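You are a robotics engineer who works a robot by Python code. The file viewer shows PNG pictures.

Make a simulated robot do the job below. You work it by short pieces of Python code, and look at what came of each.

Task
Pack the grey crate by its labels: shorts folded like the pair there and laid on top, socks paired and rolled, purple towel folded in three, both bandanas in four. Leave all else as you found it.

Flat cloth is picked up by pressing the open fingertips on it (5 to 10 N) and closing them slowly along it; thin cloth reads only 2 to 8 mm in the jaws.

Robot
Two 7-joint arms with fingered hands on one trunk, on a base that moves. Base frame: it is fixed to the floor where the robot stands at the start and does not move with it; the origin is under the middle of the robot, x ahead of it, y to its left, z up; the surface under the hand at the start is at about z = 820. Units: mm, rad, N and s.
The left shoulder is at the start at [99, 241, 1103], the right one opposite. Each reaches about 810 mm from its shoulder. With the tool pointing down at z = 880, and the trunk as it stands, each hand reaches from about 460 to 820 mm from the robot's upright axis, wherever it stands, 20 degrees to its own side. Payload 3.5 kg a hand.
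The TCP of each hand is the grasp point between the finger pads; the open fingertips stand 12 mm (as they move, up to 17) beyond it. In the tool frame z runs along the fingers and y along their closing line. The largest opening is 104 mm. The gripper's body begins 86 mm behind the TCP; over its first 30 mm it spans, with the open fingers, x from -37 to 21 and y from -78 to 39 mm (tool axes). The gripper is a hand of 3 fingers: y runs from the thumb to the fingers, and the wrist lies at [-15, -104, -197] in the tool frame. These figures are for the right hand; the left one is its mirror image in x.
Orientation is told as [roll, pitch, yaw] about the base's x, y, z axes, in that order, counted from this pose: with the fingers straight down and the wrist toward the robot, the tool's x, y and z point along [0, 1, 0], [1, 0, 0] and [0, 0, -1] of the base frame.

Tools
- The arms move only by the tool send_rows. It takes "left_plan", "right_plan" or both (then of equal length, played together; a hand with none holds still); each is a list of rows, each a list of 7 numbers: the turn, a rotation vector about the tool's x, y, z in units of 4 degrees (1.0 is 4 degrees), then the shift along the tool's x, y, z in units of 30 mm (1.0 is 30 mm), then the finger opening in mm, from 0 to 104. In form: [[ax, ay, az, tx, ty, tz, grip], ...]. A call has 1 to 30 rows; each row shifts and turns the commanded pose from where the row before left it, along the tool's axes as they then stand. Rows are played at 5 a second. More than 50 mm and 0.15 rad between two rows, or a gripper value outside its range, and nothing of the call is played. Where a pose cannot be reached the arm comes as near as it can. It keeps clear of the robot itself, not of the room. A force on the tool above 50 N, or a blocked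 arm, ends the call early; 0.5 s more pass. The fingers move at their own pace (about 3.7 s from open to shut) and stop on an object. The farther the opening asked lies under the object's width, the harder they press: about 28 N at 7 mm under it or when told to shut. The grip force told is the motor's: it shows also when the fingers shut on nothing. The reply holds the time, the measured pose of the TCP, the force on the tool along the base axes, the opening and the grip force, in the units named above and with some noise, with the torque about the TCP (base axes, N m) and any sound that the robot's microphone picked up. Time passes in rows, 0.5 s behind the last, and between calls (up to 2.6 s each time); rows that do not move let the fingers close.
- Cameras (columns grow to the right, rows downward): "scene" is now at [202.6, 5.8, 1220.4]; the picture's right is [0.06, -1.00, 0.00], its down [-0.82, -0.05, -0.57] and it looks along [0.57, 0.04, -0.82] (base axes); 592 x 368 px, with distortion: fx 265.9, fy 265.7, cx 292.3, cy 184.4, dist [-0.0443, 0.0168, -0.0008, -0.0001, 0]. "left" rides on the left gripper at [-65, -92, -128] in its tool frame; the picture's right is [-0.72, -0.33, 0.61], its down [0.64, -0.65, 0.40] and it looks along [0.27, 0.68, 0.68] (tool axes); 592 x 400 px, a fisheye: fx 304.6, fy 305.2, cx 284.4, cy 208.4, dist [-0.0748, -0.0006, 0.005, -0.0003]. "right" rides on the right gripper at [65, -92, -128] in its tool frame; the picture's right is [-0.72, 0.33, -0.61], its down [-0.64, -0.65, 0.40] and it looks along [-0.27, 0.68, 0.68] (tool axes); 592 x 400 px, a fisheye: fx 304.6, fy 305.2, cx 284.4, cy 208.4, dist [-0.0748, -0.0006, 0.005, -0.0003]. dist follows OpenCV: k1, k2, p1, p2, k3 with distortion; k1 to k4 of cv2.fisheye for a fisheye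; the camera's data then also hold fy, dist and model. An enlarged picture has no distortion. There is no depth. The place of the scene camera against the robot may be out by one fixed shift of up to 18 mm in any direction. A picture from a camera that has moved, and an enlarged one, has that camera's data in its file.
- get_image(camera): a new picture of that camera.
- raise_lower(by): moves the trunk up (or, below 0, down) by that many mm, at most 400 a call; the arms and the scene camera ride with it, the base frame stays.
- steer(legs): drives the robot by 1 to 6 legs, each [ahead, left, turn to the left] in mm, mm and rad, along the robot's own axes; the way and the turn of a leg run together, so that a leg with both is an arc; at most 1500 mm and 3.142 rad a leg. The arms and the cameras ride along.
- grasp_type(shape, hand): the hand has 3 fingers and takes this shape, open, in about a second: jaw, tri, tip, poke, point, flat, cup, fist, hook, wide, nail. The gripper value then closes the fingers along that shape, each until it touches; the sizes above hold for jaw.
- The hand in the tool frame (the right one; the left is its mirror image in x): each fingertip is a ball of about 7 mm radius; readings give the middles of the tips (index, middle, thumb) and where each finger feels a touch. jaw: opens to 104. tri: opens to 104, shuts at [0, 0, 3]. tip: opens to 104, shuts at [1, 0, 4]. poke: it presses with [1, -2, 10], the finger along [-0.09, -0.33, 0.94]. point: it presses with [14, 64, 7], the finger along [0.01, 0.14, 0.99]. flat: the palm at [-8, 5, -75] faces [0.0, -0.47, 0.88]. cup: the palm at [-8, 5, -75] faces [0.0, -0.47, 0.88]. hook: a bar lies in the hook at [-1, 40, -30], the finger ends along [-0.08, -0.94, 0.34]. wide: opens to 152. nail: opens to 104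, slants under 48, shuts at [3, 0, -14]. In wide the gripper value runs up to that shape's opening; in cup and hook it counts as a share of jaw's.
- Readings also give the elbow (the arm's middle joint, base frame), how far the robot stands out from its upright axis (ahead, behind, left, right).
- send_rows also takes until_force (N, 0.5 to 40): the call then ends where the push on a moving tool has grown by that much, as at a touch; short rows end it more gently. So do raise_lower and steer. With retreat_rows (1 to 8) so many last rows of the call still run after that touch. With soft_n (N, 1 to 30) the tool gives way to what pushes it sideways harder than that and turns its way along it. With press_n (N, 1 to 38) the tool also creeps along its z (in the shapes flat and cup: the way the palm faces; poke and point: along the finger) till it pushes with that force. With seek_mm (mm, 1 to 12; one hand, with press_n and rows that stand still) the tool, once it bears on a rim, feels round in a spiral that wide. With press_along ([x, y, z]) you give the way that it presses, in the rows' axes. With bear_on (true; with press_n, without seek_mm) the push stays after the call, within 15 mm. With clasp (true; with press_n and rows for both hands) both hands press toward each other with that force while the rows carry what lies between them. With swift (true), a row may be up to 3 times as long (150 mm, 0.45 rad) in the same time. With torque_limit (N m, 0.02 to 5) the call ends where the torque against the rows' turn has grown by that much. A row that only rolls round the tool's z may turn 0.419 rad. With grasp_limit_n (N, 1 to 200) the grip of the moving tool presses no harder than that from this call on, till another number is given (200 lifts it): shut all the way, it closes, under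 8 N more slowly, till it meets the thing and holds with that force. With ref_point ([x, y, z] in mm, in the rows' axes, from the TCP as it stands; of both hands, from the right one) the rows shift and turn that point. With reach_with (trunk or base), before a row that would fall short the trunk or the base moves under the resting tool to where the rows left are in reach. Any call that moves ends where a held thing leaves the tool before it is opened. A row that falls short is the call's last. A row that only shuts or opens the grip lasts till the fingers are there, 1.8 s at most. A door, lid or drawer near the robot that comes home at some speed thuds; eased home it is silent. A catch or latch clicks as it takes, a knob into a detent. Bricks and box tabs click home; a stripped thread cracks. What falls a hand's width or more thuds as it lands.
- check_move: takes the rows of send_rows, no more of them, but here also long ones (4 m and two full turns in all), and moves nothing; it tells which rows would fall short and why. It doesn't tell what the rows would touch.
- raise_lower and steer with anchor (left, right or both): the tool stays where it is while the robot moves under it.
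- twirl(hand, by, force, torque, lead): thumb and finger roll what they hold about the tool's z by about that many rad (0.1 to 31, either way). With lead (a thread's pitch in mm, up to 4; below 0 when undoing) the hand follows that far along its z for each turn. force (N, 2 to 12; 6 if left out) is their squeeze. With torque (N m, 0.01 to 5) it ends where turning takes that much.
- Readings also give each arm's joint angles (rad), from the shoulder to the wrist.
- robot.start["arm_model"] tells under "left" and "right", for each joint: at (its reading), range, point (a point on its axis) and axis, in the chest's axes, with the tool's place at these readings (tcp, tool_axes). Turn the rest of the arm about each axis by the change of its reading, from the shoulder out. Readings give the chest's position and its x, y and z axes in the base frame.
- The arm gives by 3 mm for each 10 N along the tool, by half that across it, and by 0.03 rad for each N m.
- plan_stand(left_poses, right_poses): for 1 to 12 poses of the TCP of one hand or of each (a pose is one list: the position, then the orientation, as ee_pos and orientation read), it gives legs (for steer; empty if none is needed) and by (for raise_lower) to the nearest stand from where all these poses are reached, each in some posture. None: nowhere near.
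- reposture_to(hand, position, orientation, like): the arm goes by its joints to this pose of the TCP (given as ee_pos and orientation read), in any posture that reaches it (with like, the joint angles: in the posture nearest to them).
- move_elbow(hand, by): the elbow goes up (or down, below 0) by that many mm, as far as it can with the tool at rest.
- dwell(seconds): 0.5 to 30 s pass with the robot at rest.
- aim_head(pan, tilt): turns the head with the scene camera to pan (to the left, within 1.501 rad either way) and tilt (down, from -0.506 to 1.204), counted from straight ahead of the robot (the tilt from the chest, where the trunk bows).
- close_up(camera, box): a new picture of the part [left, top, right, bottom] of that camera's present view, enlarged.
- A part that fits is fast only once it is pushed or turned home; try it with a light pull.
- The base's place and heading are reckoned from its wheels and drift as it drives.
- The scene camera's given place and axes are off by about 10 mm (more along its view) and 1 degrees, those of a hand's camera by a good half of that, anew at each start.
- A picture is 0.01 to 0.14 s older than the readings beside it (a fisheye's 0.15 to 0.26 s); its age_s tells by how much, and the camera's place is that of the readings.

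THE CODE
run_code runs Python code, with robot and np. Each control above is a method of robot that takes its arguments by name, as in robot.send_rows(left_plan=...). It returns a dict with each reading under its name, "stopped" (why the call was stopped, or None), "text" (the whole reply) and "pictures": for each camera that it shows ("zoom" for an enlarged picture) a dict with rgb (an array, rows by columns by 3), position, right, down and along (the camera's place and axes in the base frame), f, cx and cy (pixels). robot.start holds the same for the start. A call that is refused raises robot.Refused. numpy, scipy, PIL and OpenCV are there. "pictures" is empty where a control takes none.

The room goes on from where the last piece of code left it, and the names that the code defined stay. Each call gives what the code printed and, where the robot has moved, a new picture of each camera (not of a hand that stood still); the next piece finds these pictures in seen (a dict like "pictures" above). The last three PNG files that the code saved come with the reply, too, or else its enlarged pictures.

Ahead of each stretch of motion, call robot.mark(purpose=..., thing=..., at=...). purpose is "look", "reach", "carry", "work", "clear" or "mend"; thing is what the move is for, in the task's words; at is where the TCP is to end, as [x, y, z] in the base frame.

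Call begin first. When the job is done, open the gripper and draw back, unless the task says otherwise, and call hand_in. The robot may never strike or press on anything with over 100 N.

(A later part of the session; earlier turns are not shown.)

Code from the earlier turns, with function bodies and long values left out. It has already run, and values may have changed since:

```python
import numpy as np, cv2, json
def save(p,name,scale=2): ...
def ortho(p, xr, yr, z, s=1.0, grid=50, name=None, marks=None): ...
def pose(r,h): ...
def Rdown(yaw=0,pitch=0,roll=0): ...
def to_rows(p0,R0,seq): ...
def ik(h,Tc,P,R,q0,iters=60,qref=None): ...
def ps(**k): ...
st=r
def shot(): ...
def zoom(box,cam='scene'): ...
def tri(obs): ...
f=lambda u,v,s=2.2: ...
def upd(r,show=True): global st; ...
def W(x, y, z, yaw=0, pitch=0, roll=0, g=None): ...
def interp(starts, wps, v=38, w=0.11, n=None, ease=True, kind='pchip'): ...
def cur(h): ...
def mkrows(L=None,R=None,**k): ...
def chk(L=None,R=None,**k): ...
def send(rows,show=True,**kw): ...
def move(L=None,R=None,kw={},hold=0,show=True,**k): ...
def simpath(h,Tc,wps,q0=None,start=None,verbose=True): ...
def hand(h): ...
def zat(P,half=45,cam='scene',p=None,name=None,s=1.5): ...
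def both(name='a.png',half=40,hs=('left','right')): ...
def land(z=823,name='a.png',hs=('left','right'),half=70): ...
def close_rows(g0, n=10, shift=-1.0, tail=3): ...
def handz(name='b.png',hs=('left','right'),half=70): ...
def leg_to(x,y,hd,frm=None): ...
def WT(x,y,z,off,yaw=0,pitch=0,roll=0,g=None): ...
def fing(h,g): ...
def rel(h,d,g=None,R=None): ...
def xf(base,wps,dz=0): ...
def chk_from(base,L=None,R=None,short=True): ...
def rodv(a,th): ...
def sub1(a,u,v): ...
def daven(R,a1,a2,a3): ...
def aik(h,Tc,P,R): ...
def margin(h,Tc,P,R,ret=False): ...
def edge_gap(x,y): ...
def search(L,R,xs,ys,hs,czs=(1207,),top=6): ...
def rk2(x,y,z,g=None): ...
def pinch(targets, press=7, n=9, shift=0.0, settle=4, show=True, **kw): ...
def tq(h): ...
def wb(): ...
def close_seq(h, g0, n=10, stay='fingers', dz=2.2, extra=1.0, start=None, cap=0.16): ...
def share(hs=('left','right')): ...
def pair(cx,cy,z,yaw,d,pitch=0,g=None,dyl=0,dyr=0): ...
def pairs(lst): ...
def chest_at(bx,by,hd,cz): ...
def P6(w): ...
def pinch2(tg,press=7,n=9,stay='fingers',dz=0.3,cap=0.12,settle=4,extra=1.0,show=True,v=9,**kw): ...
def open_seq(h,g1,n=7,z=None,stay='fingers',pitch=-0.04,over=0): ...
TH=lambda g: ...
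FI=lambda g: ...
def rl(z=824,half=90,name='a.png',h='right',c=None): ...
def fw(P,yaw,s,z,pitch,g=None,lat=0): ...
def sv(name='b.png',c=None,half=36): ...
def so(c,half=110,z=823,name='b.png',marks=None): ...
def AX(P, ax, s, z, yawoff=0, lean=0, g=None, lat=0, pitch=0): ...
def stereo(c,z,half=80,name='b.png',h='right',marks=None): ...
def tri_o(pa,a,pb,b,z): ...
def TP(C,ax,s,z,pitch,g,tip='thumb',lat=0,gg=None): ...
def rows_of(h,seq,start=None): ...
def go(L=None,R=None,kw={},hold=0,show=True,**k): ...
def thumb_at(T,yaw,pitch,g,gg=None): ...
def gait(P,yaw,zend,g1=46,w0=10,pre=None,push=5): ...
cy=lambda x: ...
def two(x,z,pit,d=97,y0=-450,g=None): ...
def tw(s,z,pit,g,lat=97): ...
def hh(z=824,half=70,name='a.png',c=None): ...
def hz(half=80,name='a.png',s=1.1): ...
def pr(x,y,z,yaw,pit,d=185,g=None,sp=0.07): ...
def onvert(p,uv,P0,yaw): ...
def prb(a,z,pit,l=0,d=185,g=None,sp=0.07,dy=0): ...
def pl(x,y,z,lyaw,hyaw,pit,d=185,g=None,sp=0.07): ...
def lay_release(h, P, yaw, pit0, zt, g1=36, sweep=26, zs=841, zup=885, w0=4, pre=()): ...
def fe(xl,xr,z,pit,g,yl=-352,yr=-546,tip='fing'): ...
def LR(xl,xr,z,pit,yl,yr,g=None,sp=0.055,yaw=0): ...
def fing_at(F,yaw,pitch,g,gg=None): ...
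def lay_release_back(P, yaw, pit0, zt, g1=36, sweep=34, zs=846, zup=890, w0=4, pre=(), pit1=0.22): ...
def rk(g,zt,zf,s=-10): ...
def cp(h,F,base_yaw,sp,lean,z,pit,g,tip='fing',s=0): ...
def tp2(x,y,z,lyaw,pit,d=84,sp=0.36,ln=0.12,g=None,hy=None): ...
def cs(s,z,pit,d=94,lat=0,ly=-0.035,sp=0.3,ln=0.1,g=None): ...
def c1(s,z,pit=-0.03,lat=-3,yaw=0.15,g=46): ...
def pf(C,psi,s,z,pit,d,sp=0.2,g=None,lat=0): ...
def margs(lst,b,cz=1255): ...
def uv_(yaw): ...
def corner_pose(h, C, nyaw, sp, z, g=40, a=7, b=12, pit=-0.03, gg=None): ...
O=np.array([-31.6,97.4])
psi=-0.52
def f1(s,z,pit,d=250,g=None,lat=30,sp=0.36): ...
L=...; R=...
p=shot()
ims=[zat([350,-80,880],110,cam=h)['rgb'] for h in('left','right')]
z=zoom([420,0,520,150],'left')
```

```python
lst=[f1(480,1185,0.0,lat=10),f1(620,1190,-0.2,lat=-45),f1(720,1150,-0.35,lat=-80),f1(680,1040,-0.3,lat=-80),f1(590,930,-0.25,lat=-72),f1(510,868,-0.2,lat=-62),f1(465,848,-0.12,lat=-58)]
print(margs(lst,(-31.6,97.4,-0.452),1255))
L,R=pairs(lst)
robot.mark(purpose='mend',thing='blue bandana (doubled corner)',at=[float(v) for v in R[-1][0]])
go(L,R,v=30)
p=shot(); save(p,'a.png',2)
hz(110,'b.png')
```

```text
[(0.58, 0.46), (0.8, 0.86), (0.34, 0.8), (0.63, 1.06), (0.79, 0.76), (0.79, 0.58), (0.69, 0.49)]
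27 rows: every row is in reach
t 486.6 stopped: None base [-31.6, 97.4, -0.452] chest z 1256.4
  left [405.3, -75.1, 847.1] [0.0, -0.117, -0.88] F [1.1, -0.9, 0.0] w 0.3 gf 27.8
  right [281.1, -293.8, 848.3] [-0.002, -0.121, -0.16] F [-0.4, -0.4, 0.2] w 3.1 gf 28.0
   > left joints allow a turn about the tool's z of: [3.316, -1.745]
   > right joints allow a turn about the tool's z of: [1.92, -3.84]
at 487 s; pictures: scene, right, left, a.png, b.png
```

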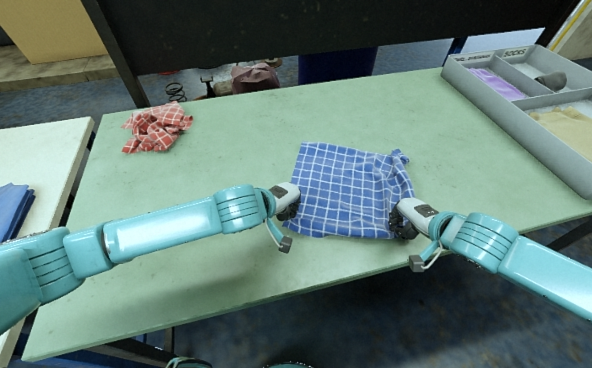

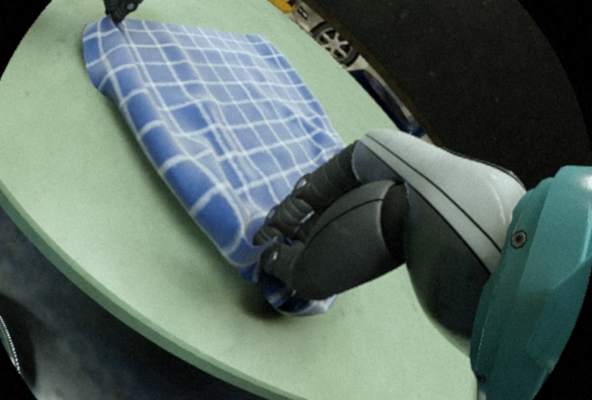

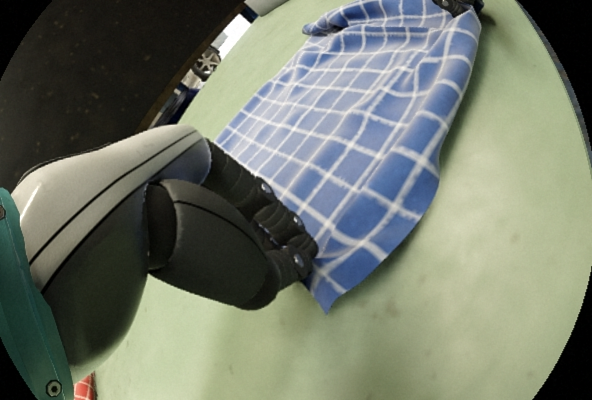

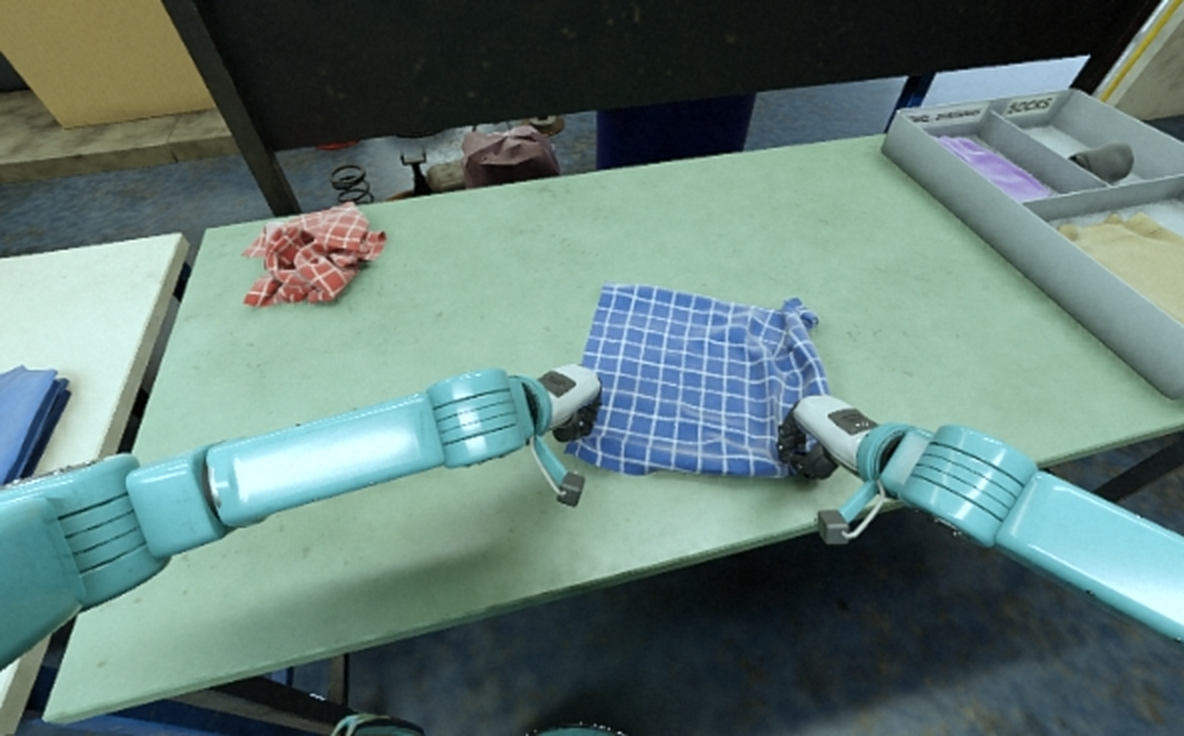

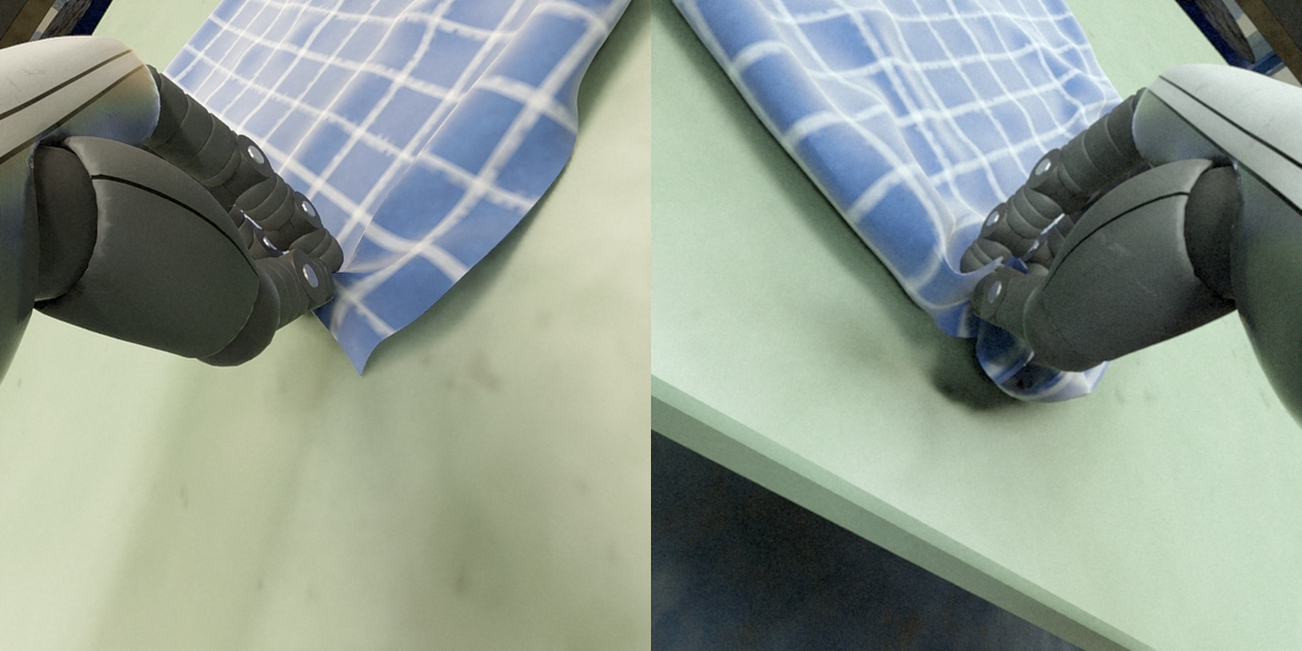

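```python
z=zoom([365,135,435,185]); save((255*(z['rgb']/255.)**0.7).astype(np.uint8),'a.png',1.6)
z=zat([440,-270,825],70); ortho(z,(230,720),(-520,-20),822,2.0,grid=50,name='b.png')
z=zat([520,-420,830],40,cam='left'); save((255*(z['rgb']/255.)**0.7).astype(np.uint8),'c.png',1.4)
```

```text
at 487 s; pictures: a.png, b.png, c.png
```

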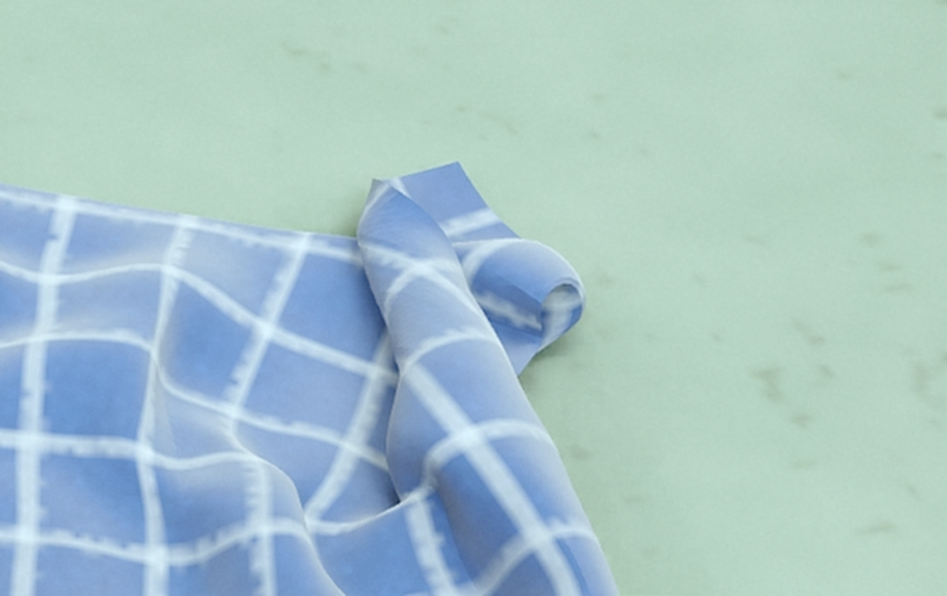

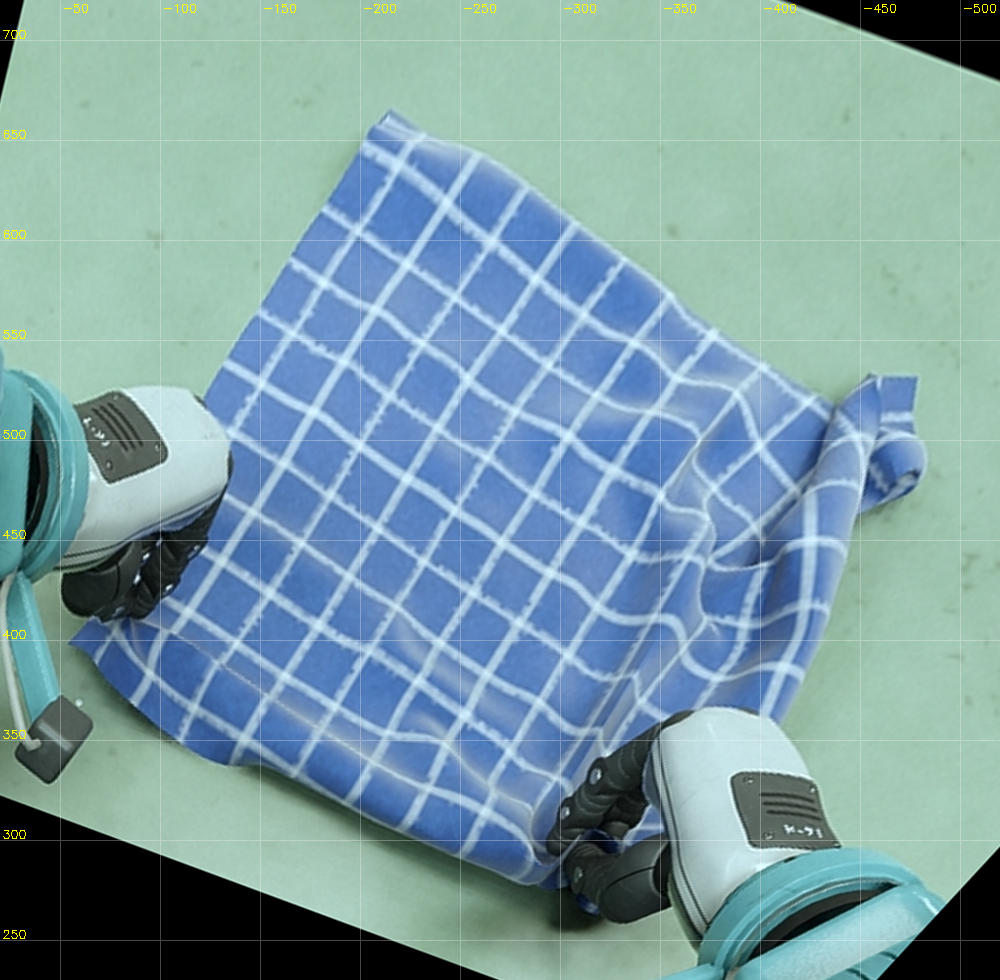

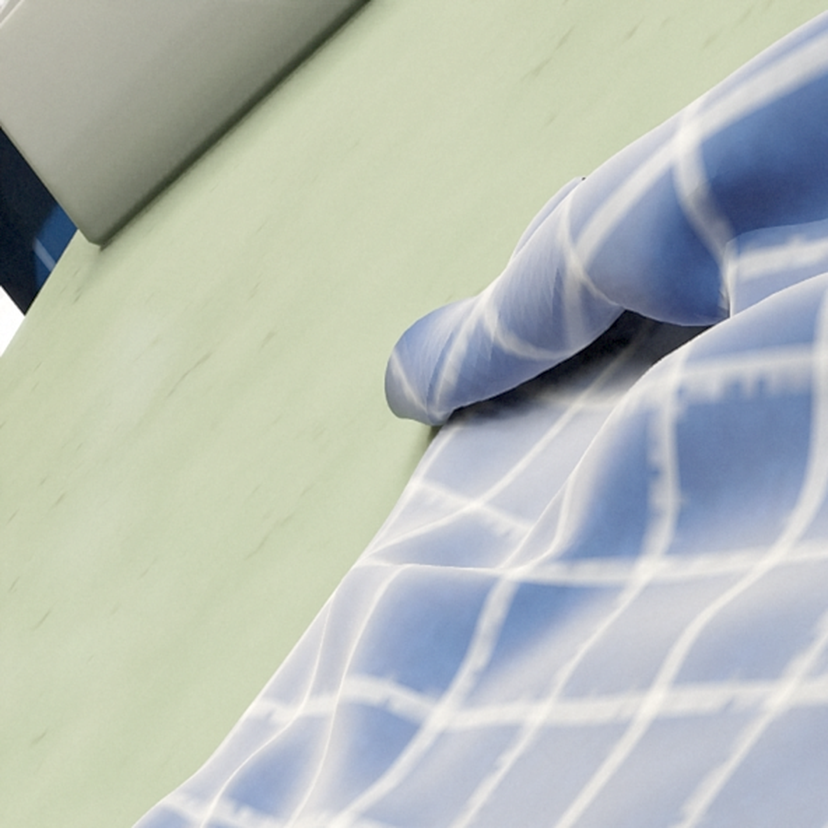

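```python
P,R0=pose(st,'right'); yr=-0.16
robot.mark(purpose='clear',thing='blue bandana (doubled corner)',at=[290,-330,925])
seq=[W(P[0],P[1],848,yr,-0.12,g=10),W(P[0],P[1],849,yr,-0.11,g=18),W(P[0],P[1],851,yr,-0.1,g=26),W(P[0],P[1],856,yr,-0.08,g=34),W(P[0],P[1]-2,868,yr,-0.06,g=38),W(P[0]+2,P[1]-10,888,yr,-0.04,g=38),W(P[0]+6,P[1]-24,910,yr,-0.03,g=38),W(P[0]+9,P[1]-34,922,yr,-0.03,g=38)]
send({'right_plan':rows_of('right',seq)})
z=zat([300,-300,825],36); save((255*(z['rgb']/255.)**0.7).astype(np.uint8),'a.png',1.5)
z=zat([290,-300,825],90,cam='right'); save((255*(z['rgb']/255.)**0.7).astype(np.uint8),'b.png',1.5)
```

```text
t 488.8 stopped: None base [-31.6, 97.5, -0.452] chest z 1256.4
  left [405.4, -75.3, 847.3] [0.0, -0.117, -0.88] F [1.1, -0.9, 0.1] w 0.3 gf 28.3
  right [290.0, -326.9, 922.0] [0.0, -0.031, -0.159] F [-0.5, 0.0, 0.1] w 33.6 gf 0.0
   > right joints allow a turn about the tool's z of: [1.222, -3.491]
at 489 s; pictures: scene, right, a.png, b.png
```

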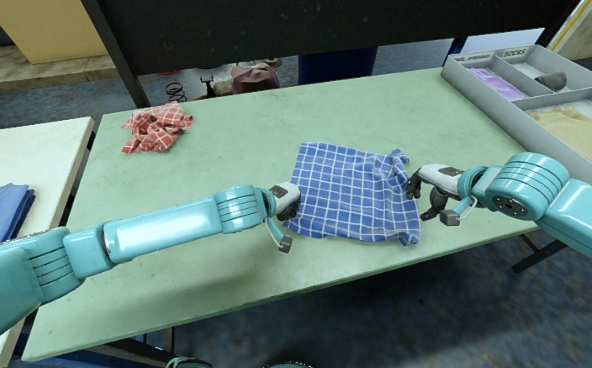

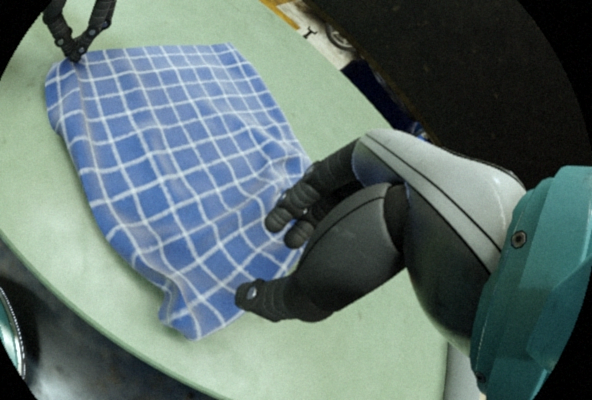

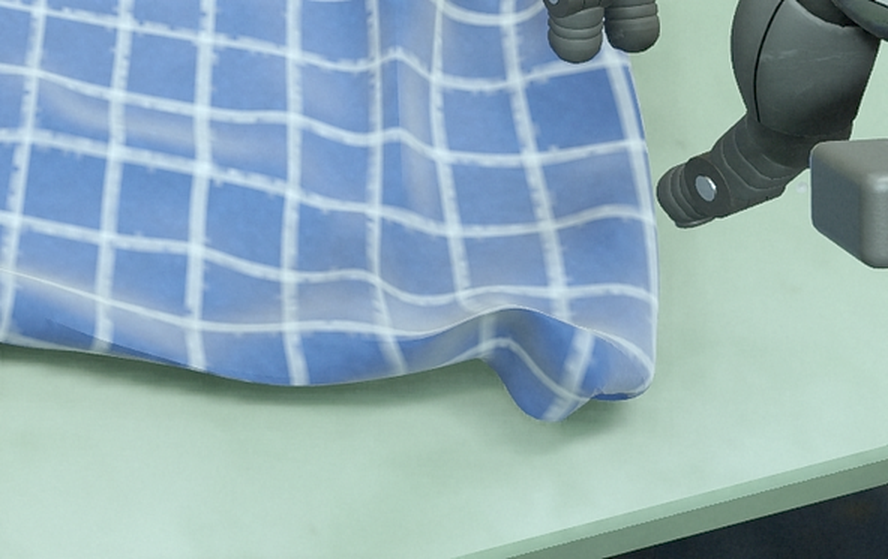

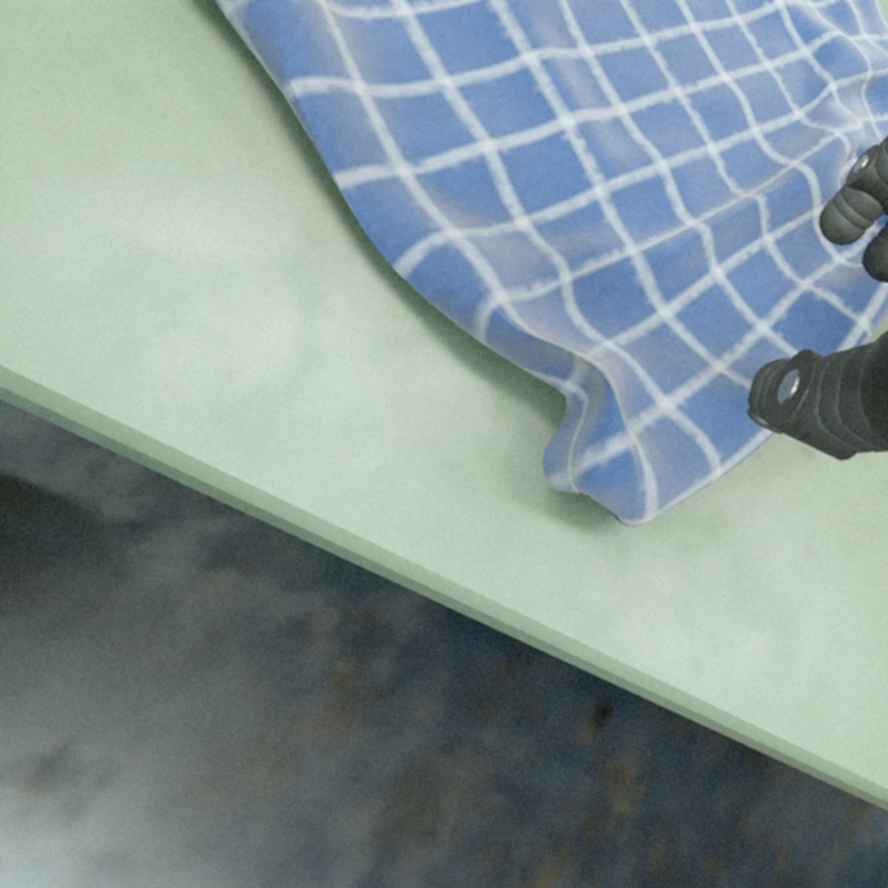

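```python
P,R0=pose(st,'left'); u,n=uv_(psi)
E=P[:2]+150*n+35*u
robot.mark(purpose='mend',thing='blue bandana (doubled corner)',at=[float(E[0]),float(E[1]),848])
go(L=[W(E[0],E[1],848,-1.05,-0.12)],v=22)
z=zat([450,-180,825],85); ortho(z,(230,760),(-520,130),822,1.6,grid=50,name='a.png')
z=zat([330,-240,825],40); save((255*(z['rgb']/255.)**0.7).astype(np.uint8),'b.png',1.5)
```

```text
9 rows: every row is in reach
t 491.6 stopped: None base [-31.6, 97.5, -0.452] chest z 1255.8
  left [509.4, 37.3, 848.7] [-0.002, -0.122, -1.042] F [0.2, -0.9, -0.2] w 0.3 gf 27.7
  right [290.4, -327.1, 921.9] [0.002, -0.033, -0.159] F [-0.4, 0.1, -0.2] w 33.6 gf 0.0
   > left joints allow a turn about the tool's z of: [0.175, -3.491]
at 492 s; pictures: scene, left, a.png, b.png
```

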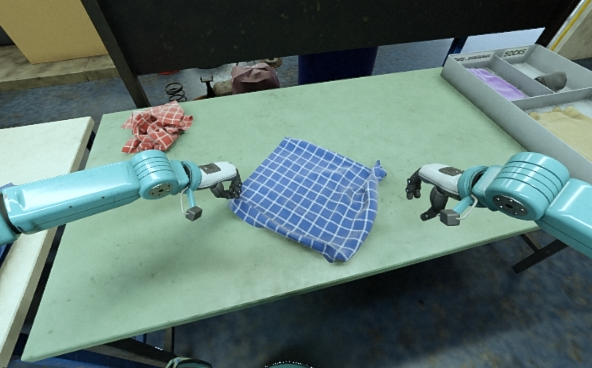

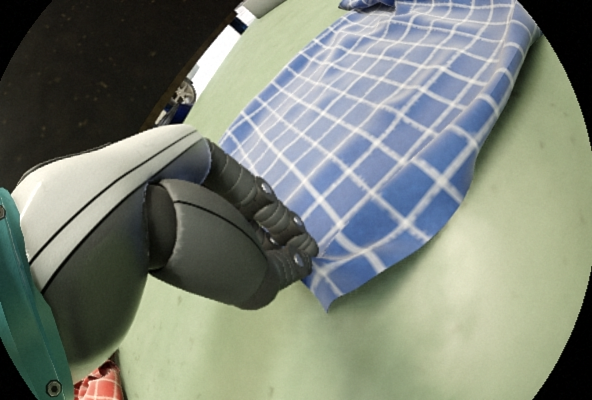

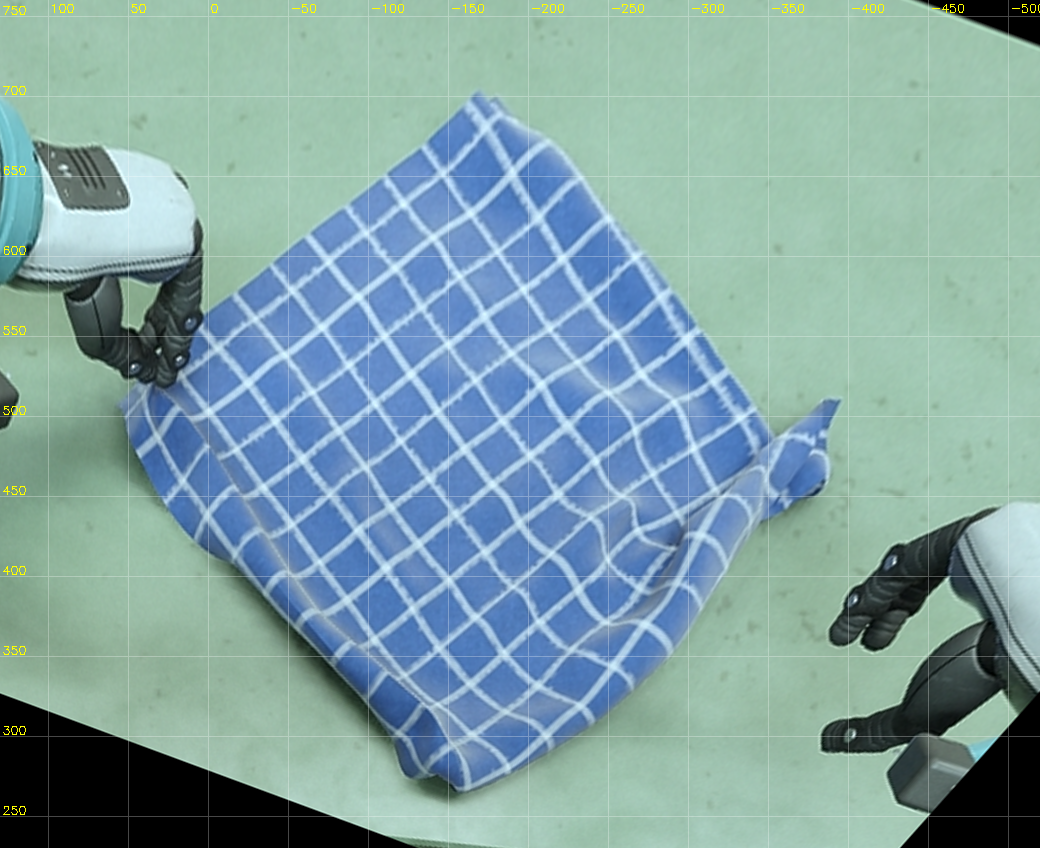

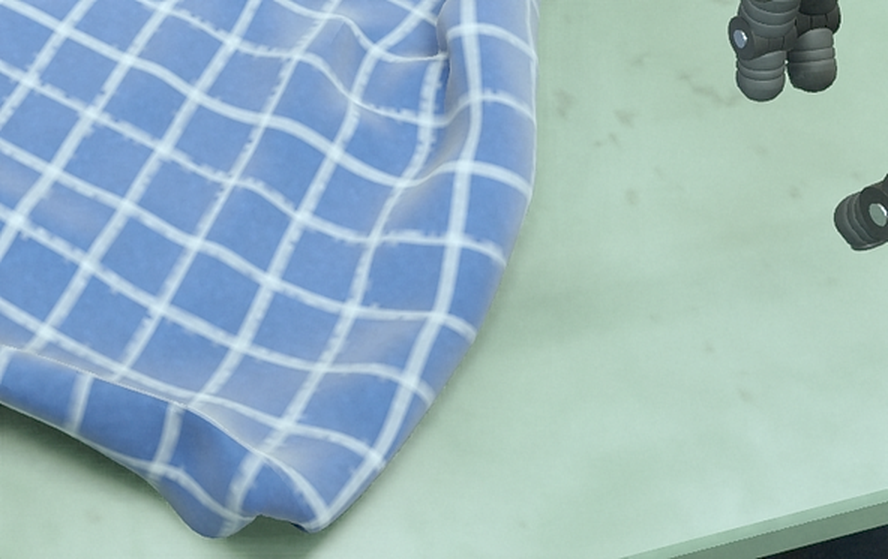

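```python
b0=(-31.6,97.5,-0.452); u0,n0=uv_(-0.452)
def bp(s,l): return O+s*u0+l*n0
Tc=chest_at(*b0,1255)
for z in(1280,1350):
  for s in (480,540,600):
    print(z,s,[(pit,yw,round(float(margin('left',Tc,*W(*bp(s,20),z,-0.452+yw,pit)[:2])),2)) for pit in(-0.2,-0.5,-0.8) for yw in(-0.3,-0.8)])
for z in(930,1000):
  for s in (450,520,600):
    print('R',z,s,[(ro,yw,round(float(margin('right',Tc,*W(*bp(s,-50),z,-0.452+yw,0,ro)[:2])),2)) for ro in(0.8,1.3) for yw in(-0.8,-0.4,0,0.4)])
```

```text
1280 480 [(-0.2, -0.3, 0.65), (-0.2, -0.8, 0.72), (-0.5, -0.3, 0.38), (-0.5, -0.8, 0.46), (-0.8, -0.3, 0.18), (-0.8, -0.8, 0.28)]
1280 540 [(-0.2, -0.3, 0.74), (-0.2, -0.8, 0.88), (-0.5, -0.3, 0.58), (-0.5, -0.8, 0.7), (-0.8, -0.3, 0.38), (-0.8, -0.8, 0.52)]
1280 600 [(-0.2, -0.3, 0.7), (-0.2, -0.8, 0.72), (-0.5, -0.3, 0.83), (-0.5, -0.8, 0.96), (-0.8, -0.3, 0.61), (-0.8, -0.8, 0.78)]
1350 480 [(-0.2, -0.3, 0.6), (-0.2, -0.8, 0.75), (-0.5, -0.3, 0.53), (-0.5, -0.8, 0.62), (-0.8, -0.3, 0.3), (-0.8, -0.8, 0.39)]
1350 540 [(-0.2, -0.3, 0.68), (-0.2, -0.8, 0.8), (-0.5, -0.3, 0.72), (-0.5, -0.8, 0.85), (-0.8, -0.3, 0.49), (-0.8, -0.8, 0.62)]
1350 600 [(-0.2, -0.3, 0.62), (-0.2, -0.8, 0.41), (-0.5, -0.3, 0.8), (-0.5, -0.8, 0.89), (-0.8, -0.3, 0.71), (-0.8, -0.8, 0.89)]
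R 930 450 [(0.8, -0.8, 0.38), (0.8, -0.4, 0.35), (0.8, 0, 0.47), (0.8, 0.4, 0.73), (1.3, -0.8, 0.52), (1.3, -0.4, 0.53), (1.3, 0, 0.72), (1.3, 0.4, 0.9)]
R 930 520 [(0.8, -0.8, 0.59), (0.8, -0.4, 0.58), (0.8, 0, 0.75), (0.8, 0.4, 1.05), (1.3, -0.8, 0.55), (1.3, -0.4, 0.74), (1.3, 0, 0.99), (1.3, 0.4, 0.54)]
R 930 600 [(0.8, -0.8, 0.74), (0.8, -0.4, 0.92), (0.8, 0, 0.98), (0.8, 0.4, 0.38), (1.3, -0.8, 0.54), (1.3, -0.4, 0.8), (1.3, 0, 0.58), (1.3, 0.4, -0.16)]
R 1000 450 [(0.8, -0.8, 0.23), (0.8, -0.4, 0.2), (0.8, 0, 0.33), (0.8, 0.4, 0.59), (1.3, -0.8, 0.3), (1.3, -0.4, 0.31), (1.3, 0, 0.51), (1.3, 0.4, 0.85)]
R 1000 520 [(0.8, -0.8, 0.46), (0.8, -0.4, 0.45), (0.8, 0, 0.61), (0.8, 0.4, 0.92), (1.3, -0.8, 0.49), (1.3, -0.4, 0.54), (1.3, 0, 0.78), (1.3, 0.4, 0.86)]
R 1000 600 [(0.8, -0.8, 0.61), (0.8, -0.4, 0.78), (0.8, 0, 0.99), (0.8, 0.4, 0.59), (1.3, -0.8, 0.62), (1.3, -0.4, 0.85), (1.3, 0, 0.92), (1.3, 0.4, 0.15)]
at 492 s; pictures: none, as the robot has not moved
```

```python
Lp=bp(540,20); Rp=bp(500,-210)
robot.mark(purpose='mend',thing='blue bandana (hang by one corner)',at=[float(Lp[0]),float(Lp[1]),1350])
L=[W(505,20,930,-1.04,-0.12),W(485,-60,1130,-1.02,-0.18),W(Lp[0],Lp[1],1350,-1.0,-0.25)]
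R=[W(294,-330,935,-0.2,-0.02,0.15,g=36),W(310,-325,970,-0.33,0,0.6,g=44),W(Rp[0],Rp[1],1000,-0.45,0,1.1,g=50)]
go(L,R,v=32,hold=4)
p=shot(); save(p,'a.png',2)
q=hand('right'); save(q,'b.png',1.8)
```

```text
18 rows: every row is in reach
t 496.8 stopped: None base [-31.6, 97.4, -0.452] chest z 1256.2
  left [461.4, -121.4, 1349.2] [0.004, -0.25, -1.007] F [0.2, -0.6, -1.0] w 0.3 gf 28.4
  right [326.8, -310.3, 999.6] [1.096, 0.0, -0.452] F [-1.4, -0.2, -0.7] w 46.9 gf 0.1
   > left joints allow a turn about the tool's z of: [1.222, -1.745]
   > right joints allow a turn about the tool's z of: [2.793, -1.745]
at 498 s; pictures: scene, right, left, a.png, b.png
```

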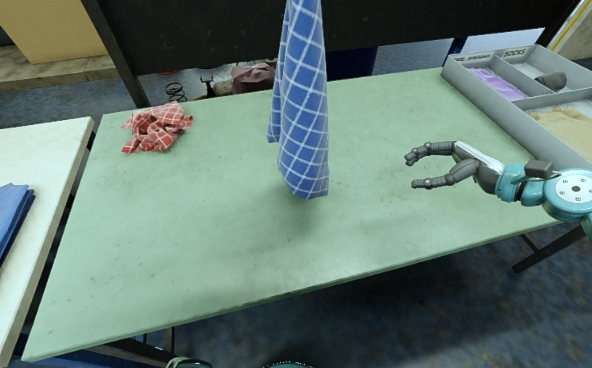

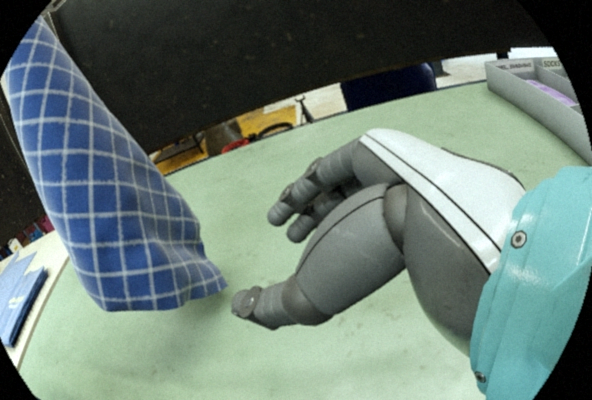

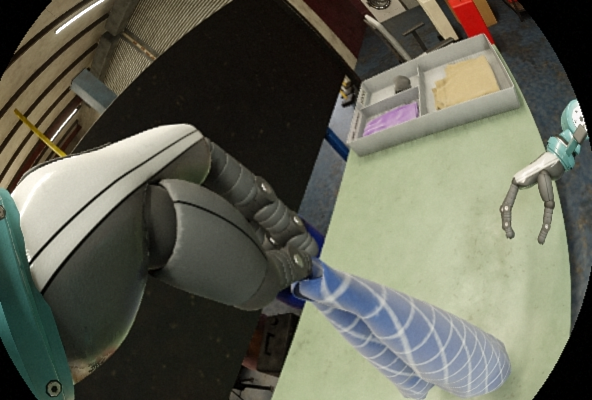

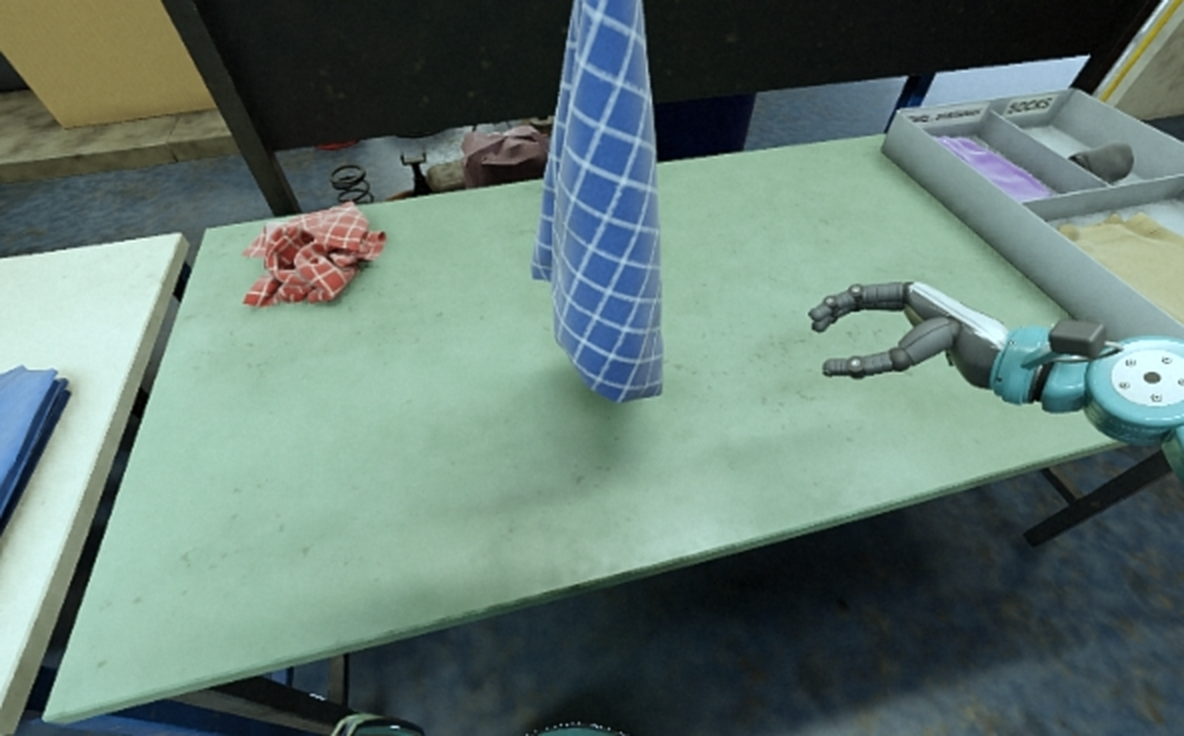

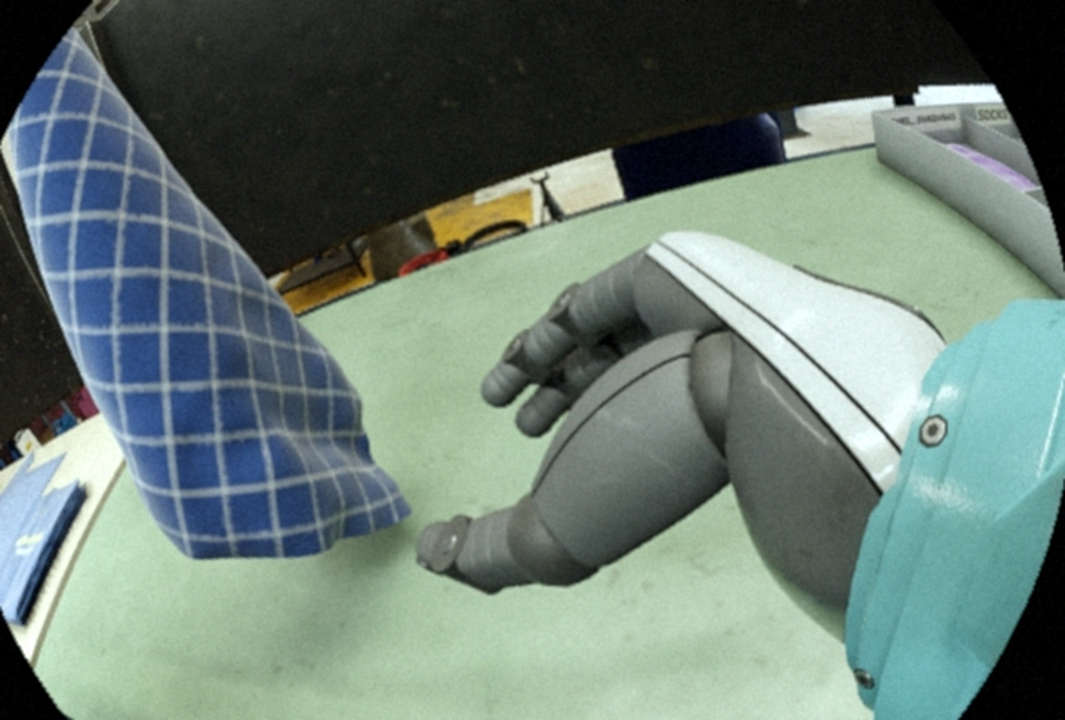

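```python
zs=zoom([225,70,375,215]); save((255*(zs['rgb']/255.)**0.7).astype(np.uint8),'a.png',1.7)
zl=zoom([330,250,540,400],'left'); save((255*(zl['rgb']/255.)**0.8).astype(np.uint8),'b.png',1.6)
zr=zoom([30,130,260,340],'right'); save((255*(zr['rgb']/255.)**0.7).astype(np.uint8),'c.png',1.6)
print(zs['rgb'].shape,zl['rgb'].shape,zr['rgb'].shape)
```

```text
(373, 592, 3) (592, 592, 3) (592, 592, 3)
at 499 s; pictures: a.png, b.png, c.png
```

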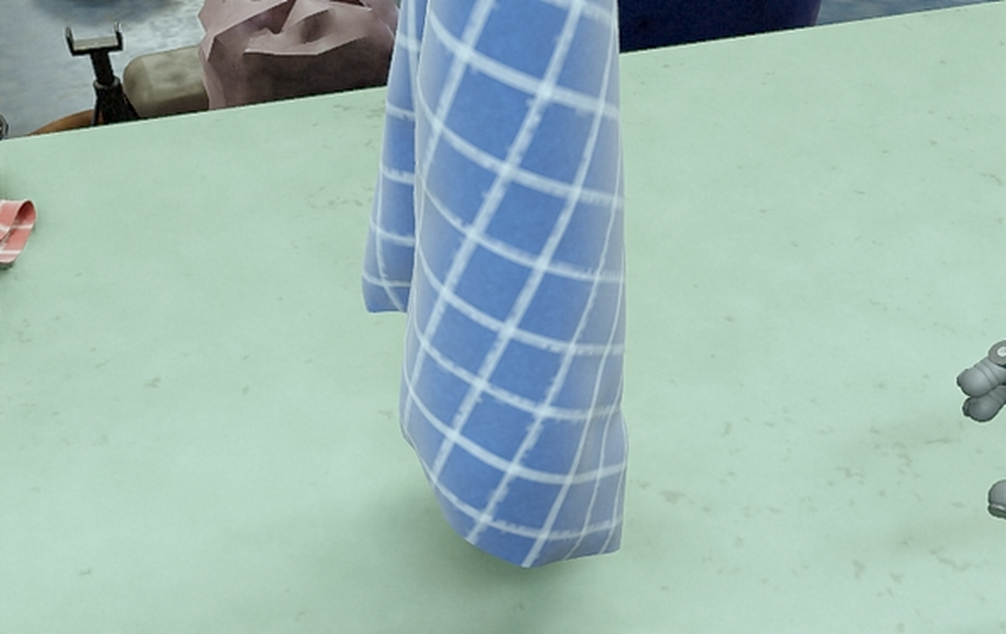

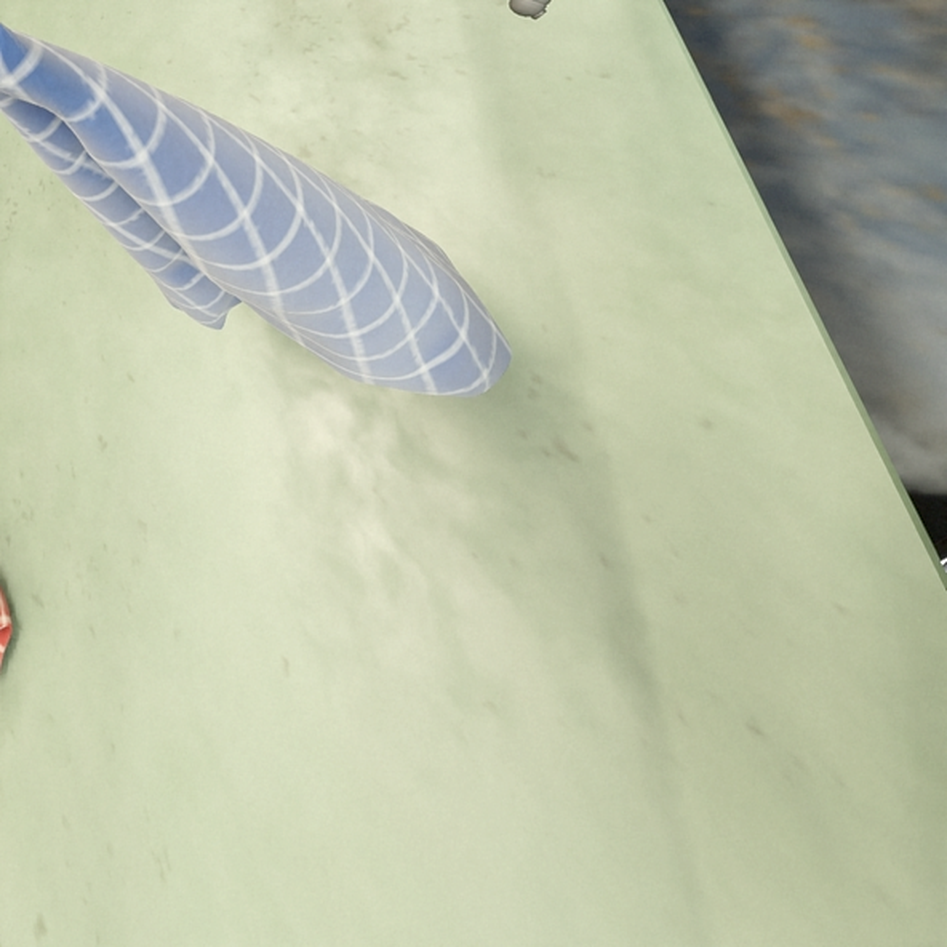

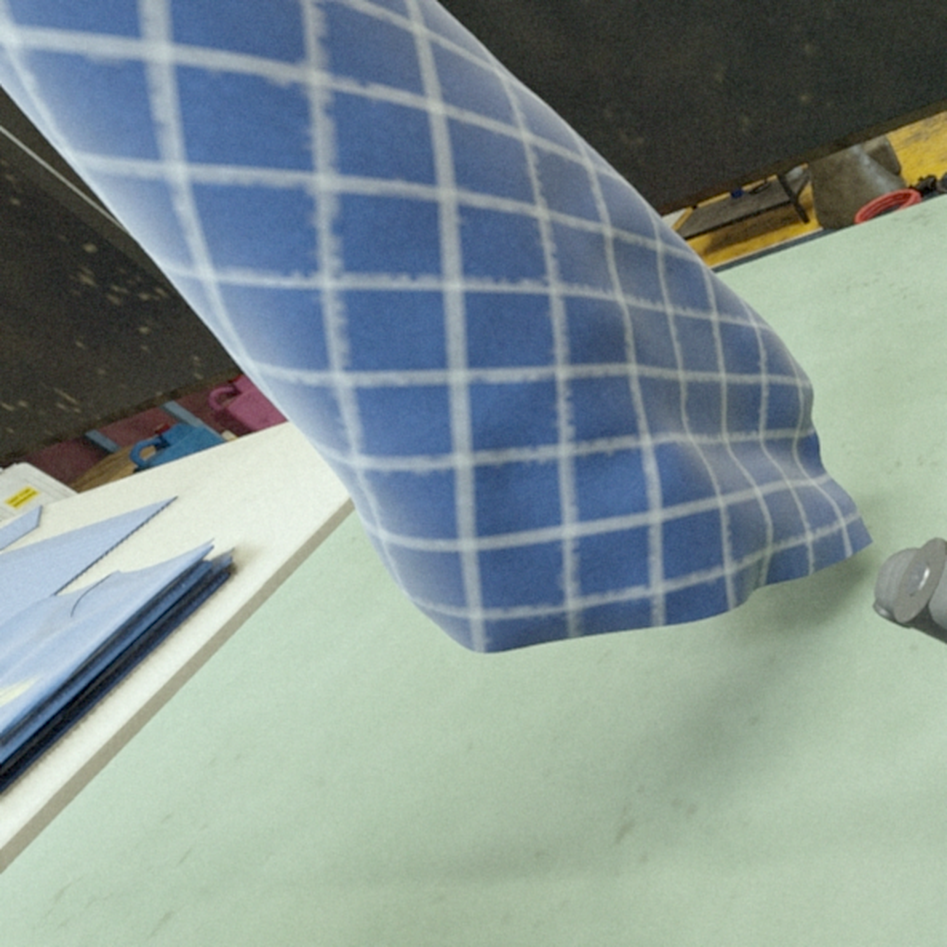

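```python
print('C',tri([(zs,(620/1.7,551/1.7)),(zr,(872/1.6,543/1.6))]),'tab',tri([(zs,(367/1.7,311/1.7)),(zl,(222/1.6,328/1.6))]))
for yw in(0.3,0.5,0.7,0.9): print(yw,[round(float(margin('left',Tc,*W(*bp(s,l),1350,yw,-0.25)[:2])),2) for s,l in((540,20),(580,20),(540,80),(580,80),(600,120))])
```

```text
C (array([ 449.5, -196.1,  838.9]), [15.5, 15.5]) tab (array([ 503.4,  -68.9, 1001.1]), [1.3, 1.3])
0.3 [0.19, 0.08, 0.24, 0.31, 0.37]
0.5 [0.03, -0.2, 0.13, 0.12, 0.15]
0.7 [-0.19, -0.47, 0.0, -0.15, -0.13]
0.9 [-0.45, -0.74, -0.12, -0.42, -0.4]
at 499 s; pictures: none, as the robot has not moved
```

```python
Lp=bp(575,90)
robot.mark(purpose='mend',thing='blue bandana (hang by one corner)',at=[float(Lp[0]),float(Lp[1]),1350])
go(L=[W(Lp[0],Lp[1],1350,0.4,-0.25)],w=0.12,hold=5)
p=shot(); save(p,'a.png',2)
zs=zat([*Lp,1000],60); save((255*(zs['rgb']/255.)**0.6).astype(np.uint8),'b.png',1.7)
zr=zat([*Lp,1000],80,cam='right'); save((255*(zr['rgb']/255.)**0.6).astype(np.uint8),'c.png',1.6)
```

```text
13 rows: every row is in reach
t 502.9 stopped: None base [-31.6, 97.5, -0.452] chest z 1256.3
  left [524.3, -72.3, 1350.4] [0.004, -0.248, 0.4] F [0.0, -1.0, -0.6] w 0.3 gf 28.2
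  right [326.9, -310.3, 999.7] [1.096, 0.0, -0.452] F [-0.9, 0.9, -1.3] w 46.9 gf 0.0
   > left joints allow a turn about the tool's z of: [2.094, -0.175]
at 505 s; pictures: scene, left, a.png, b.png, c.png
```

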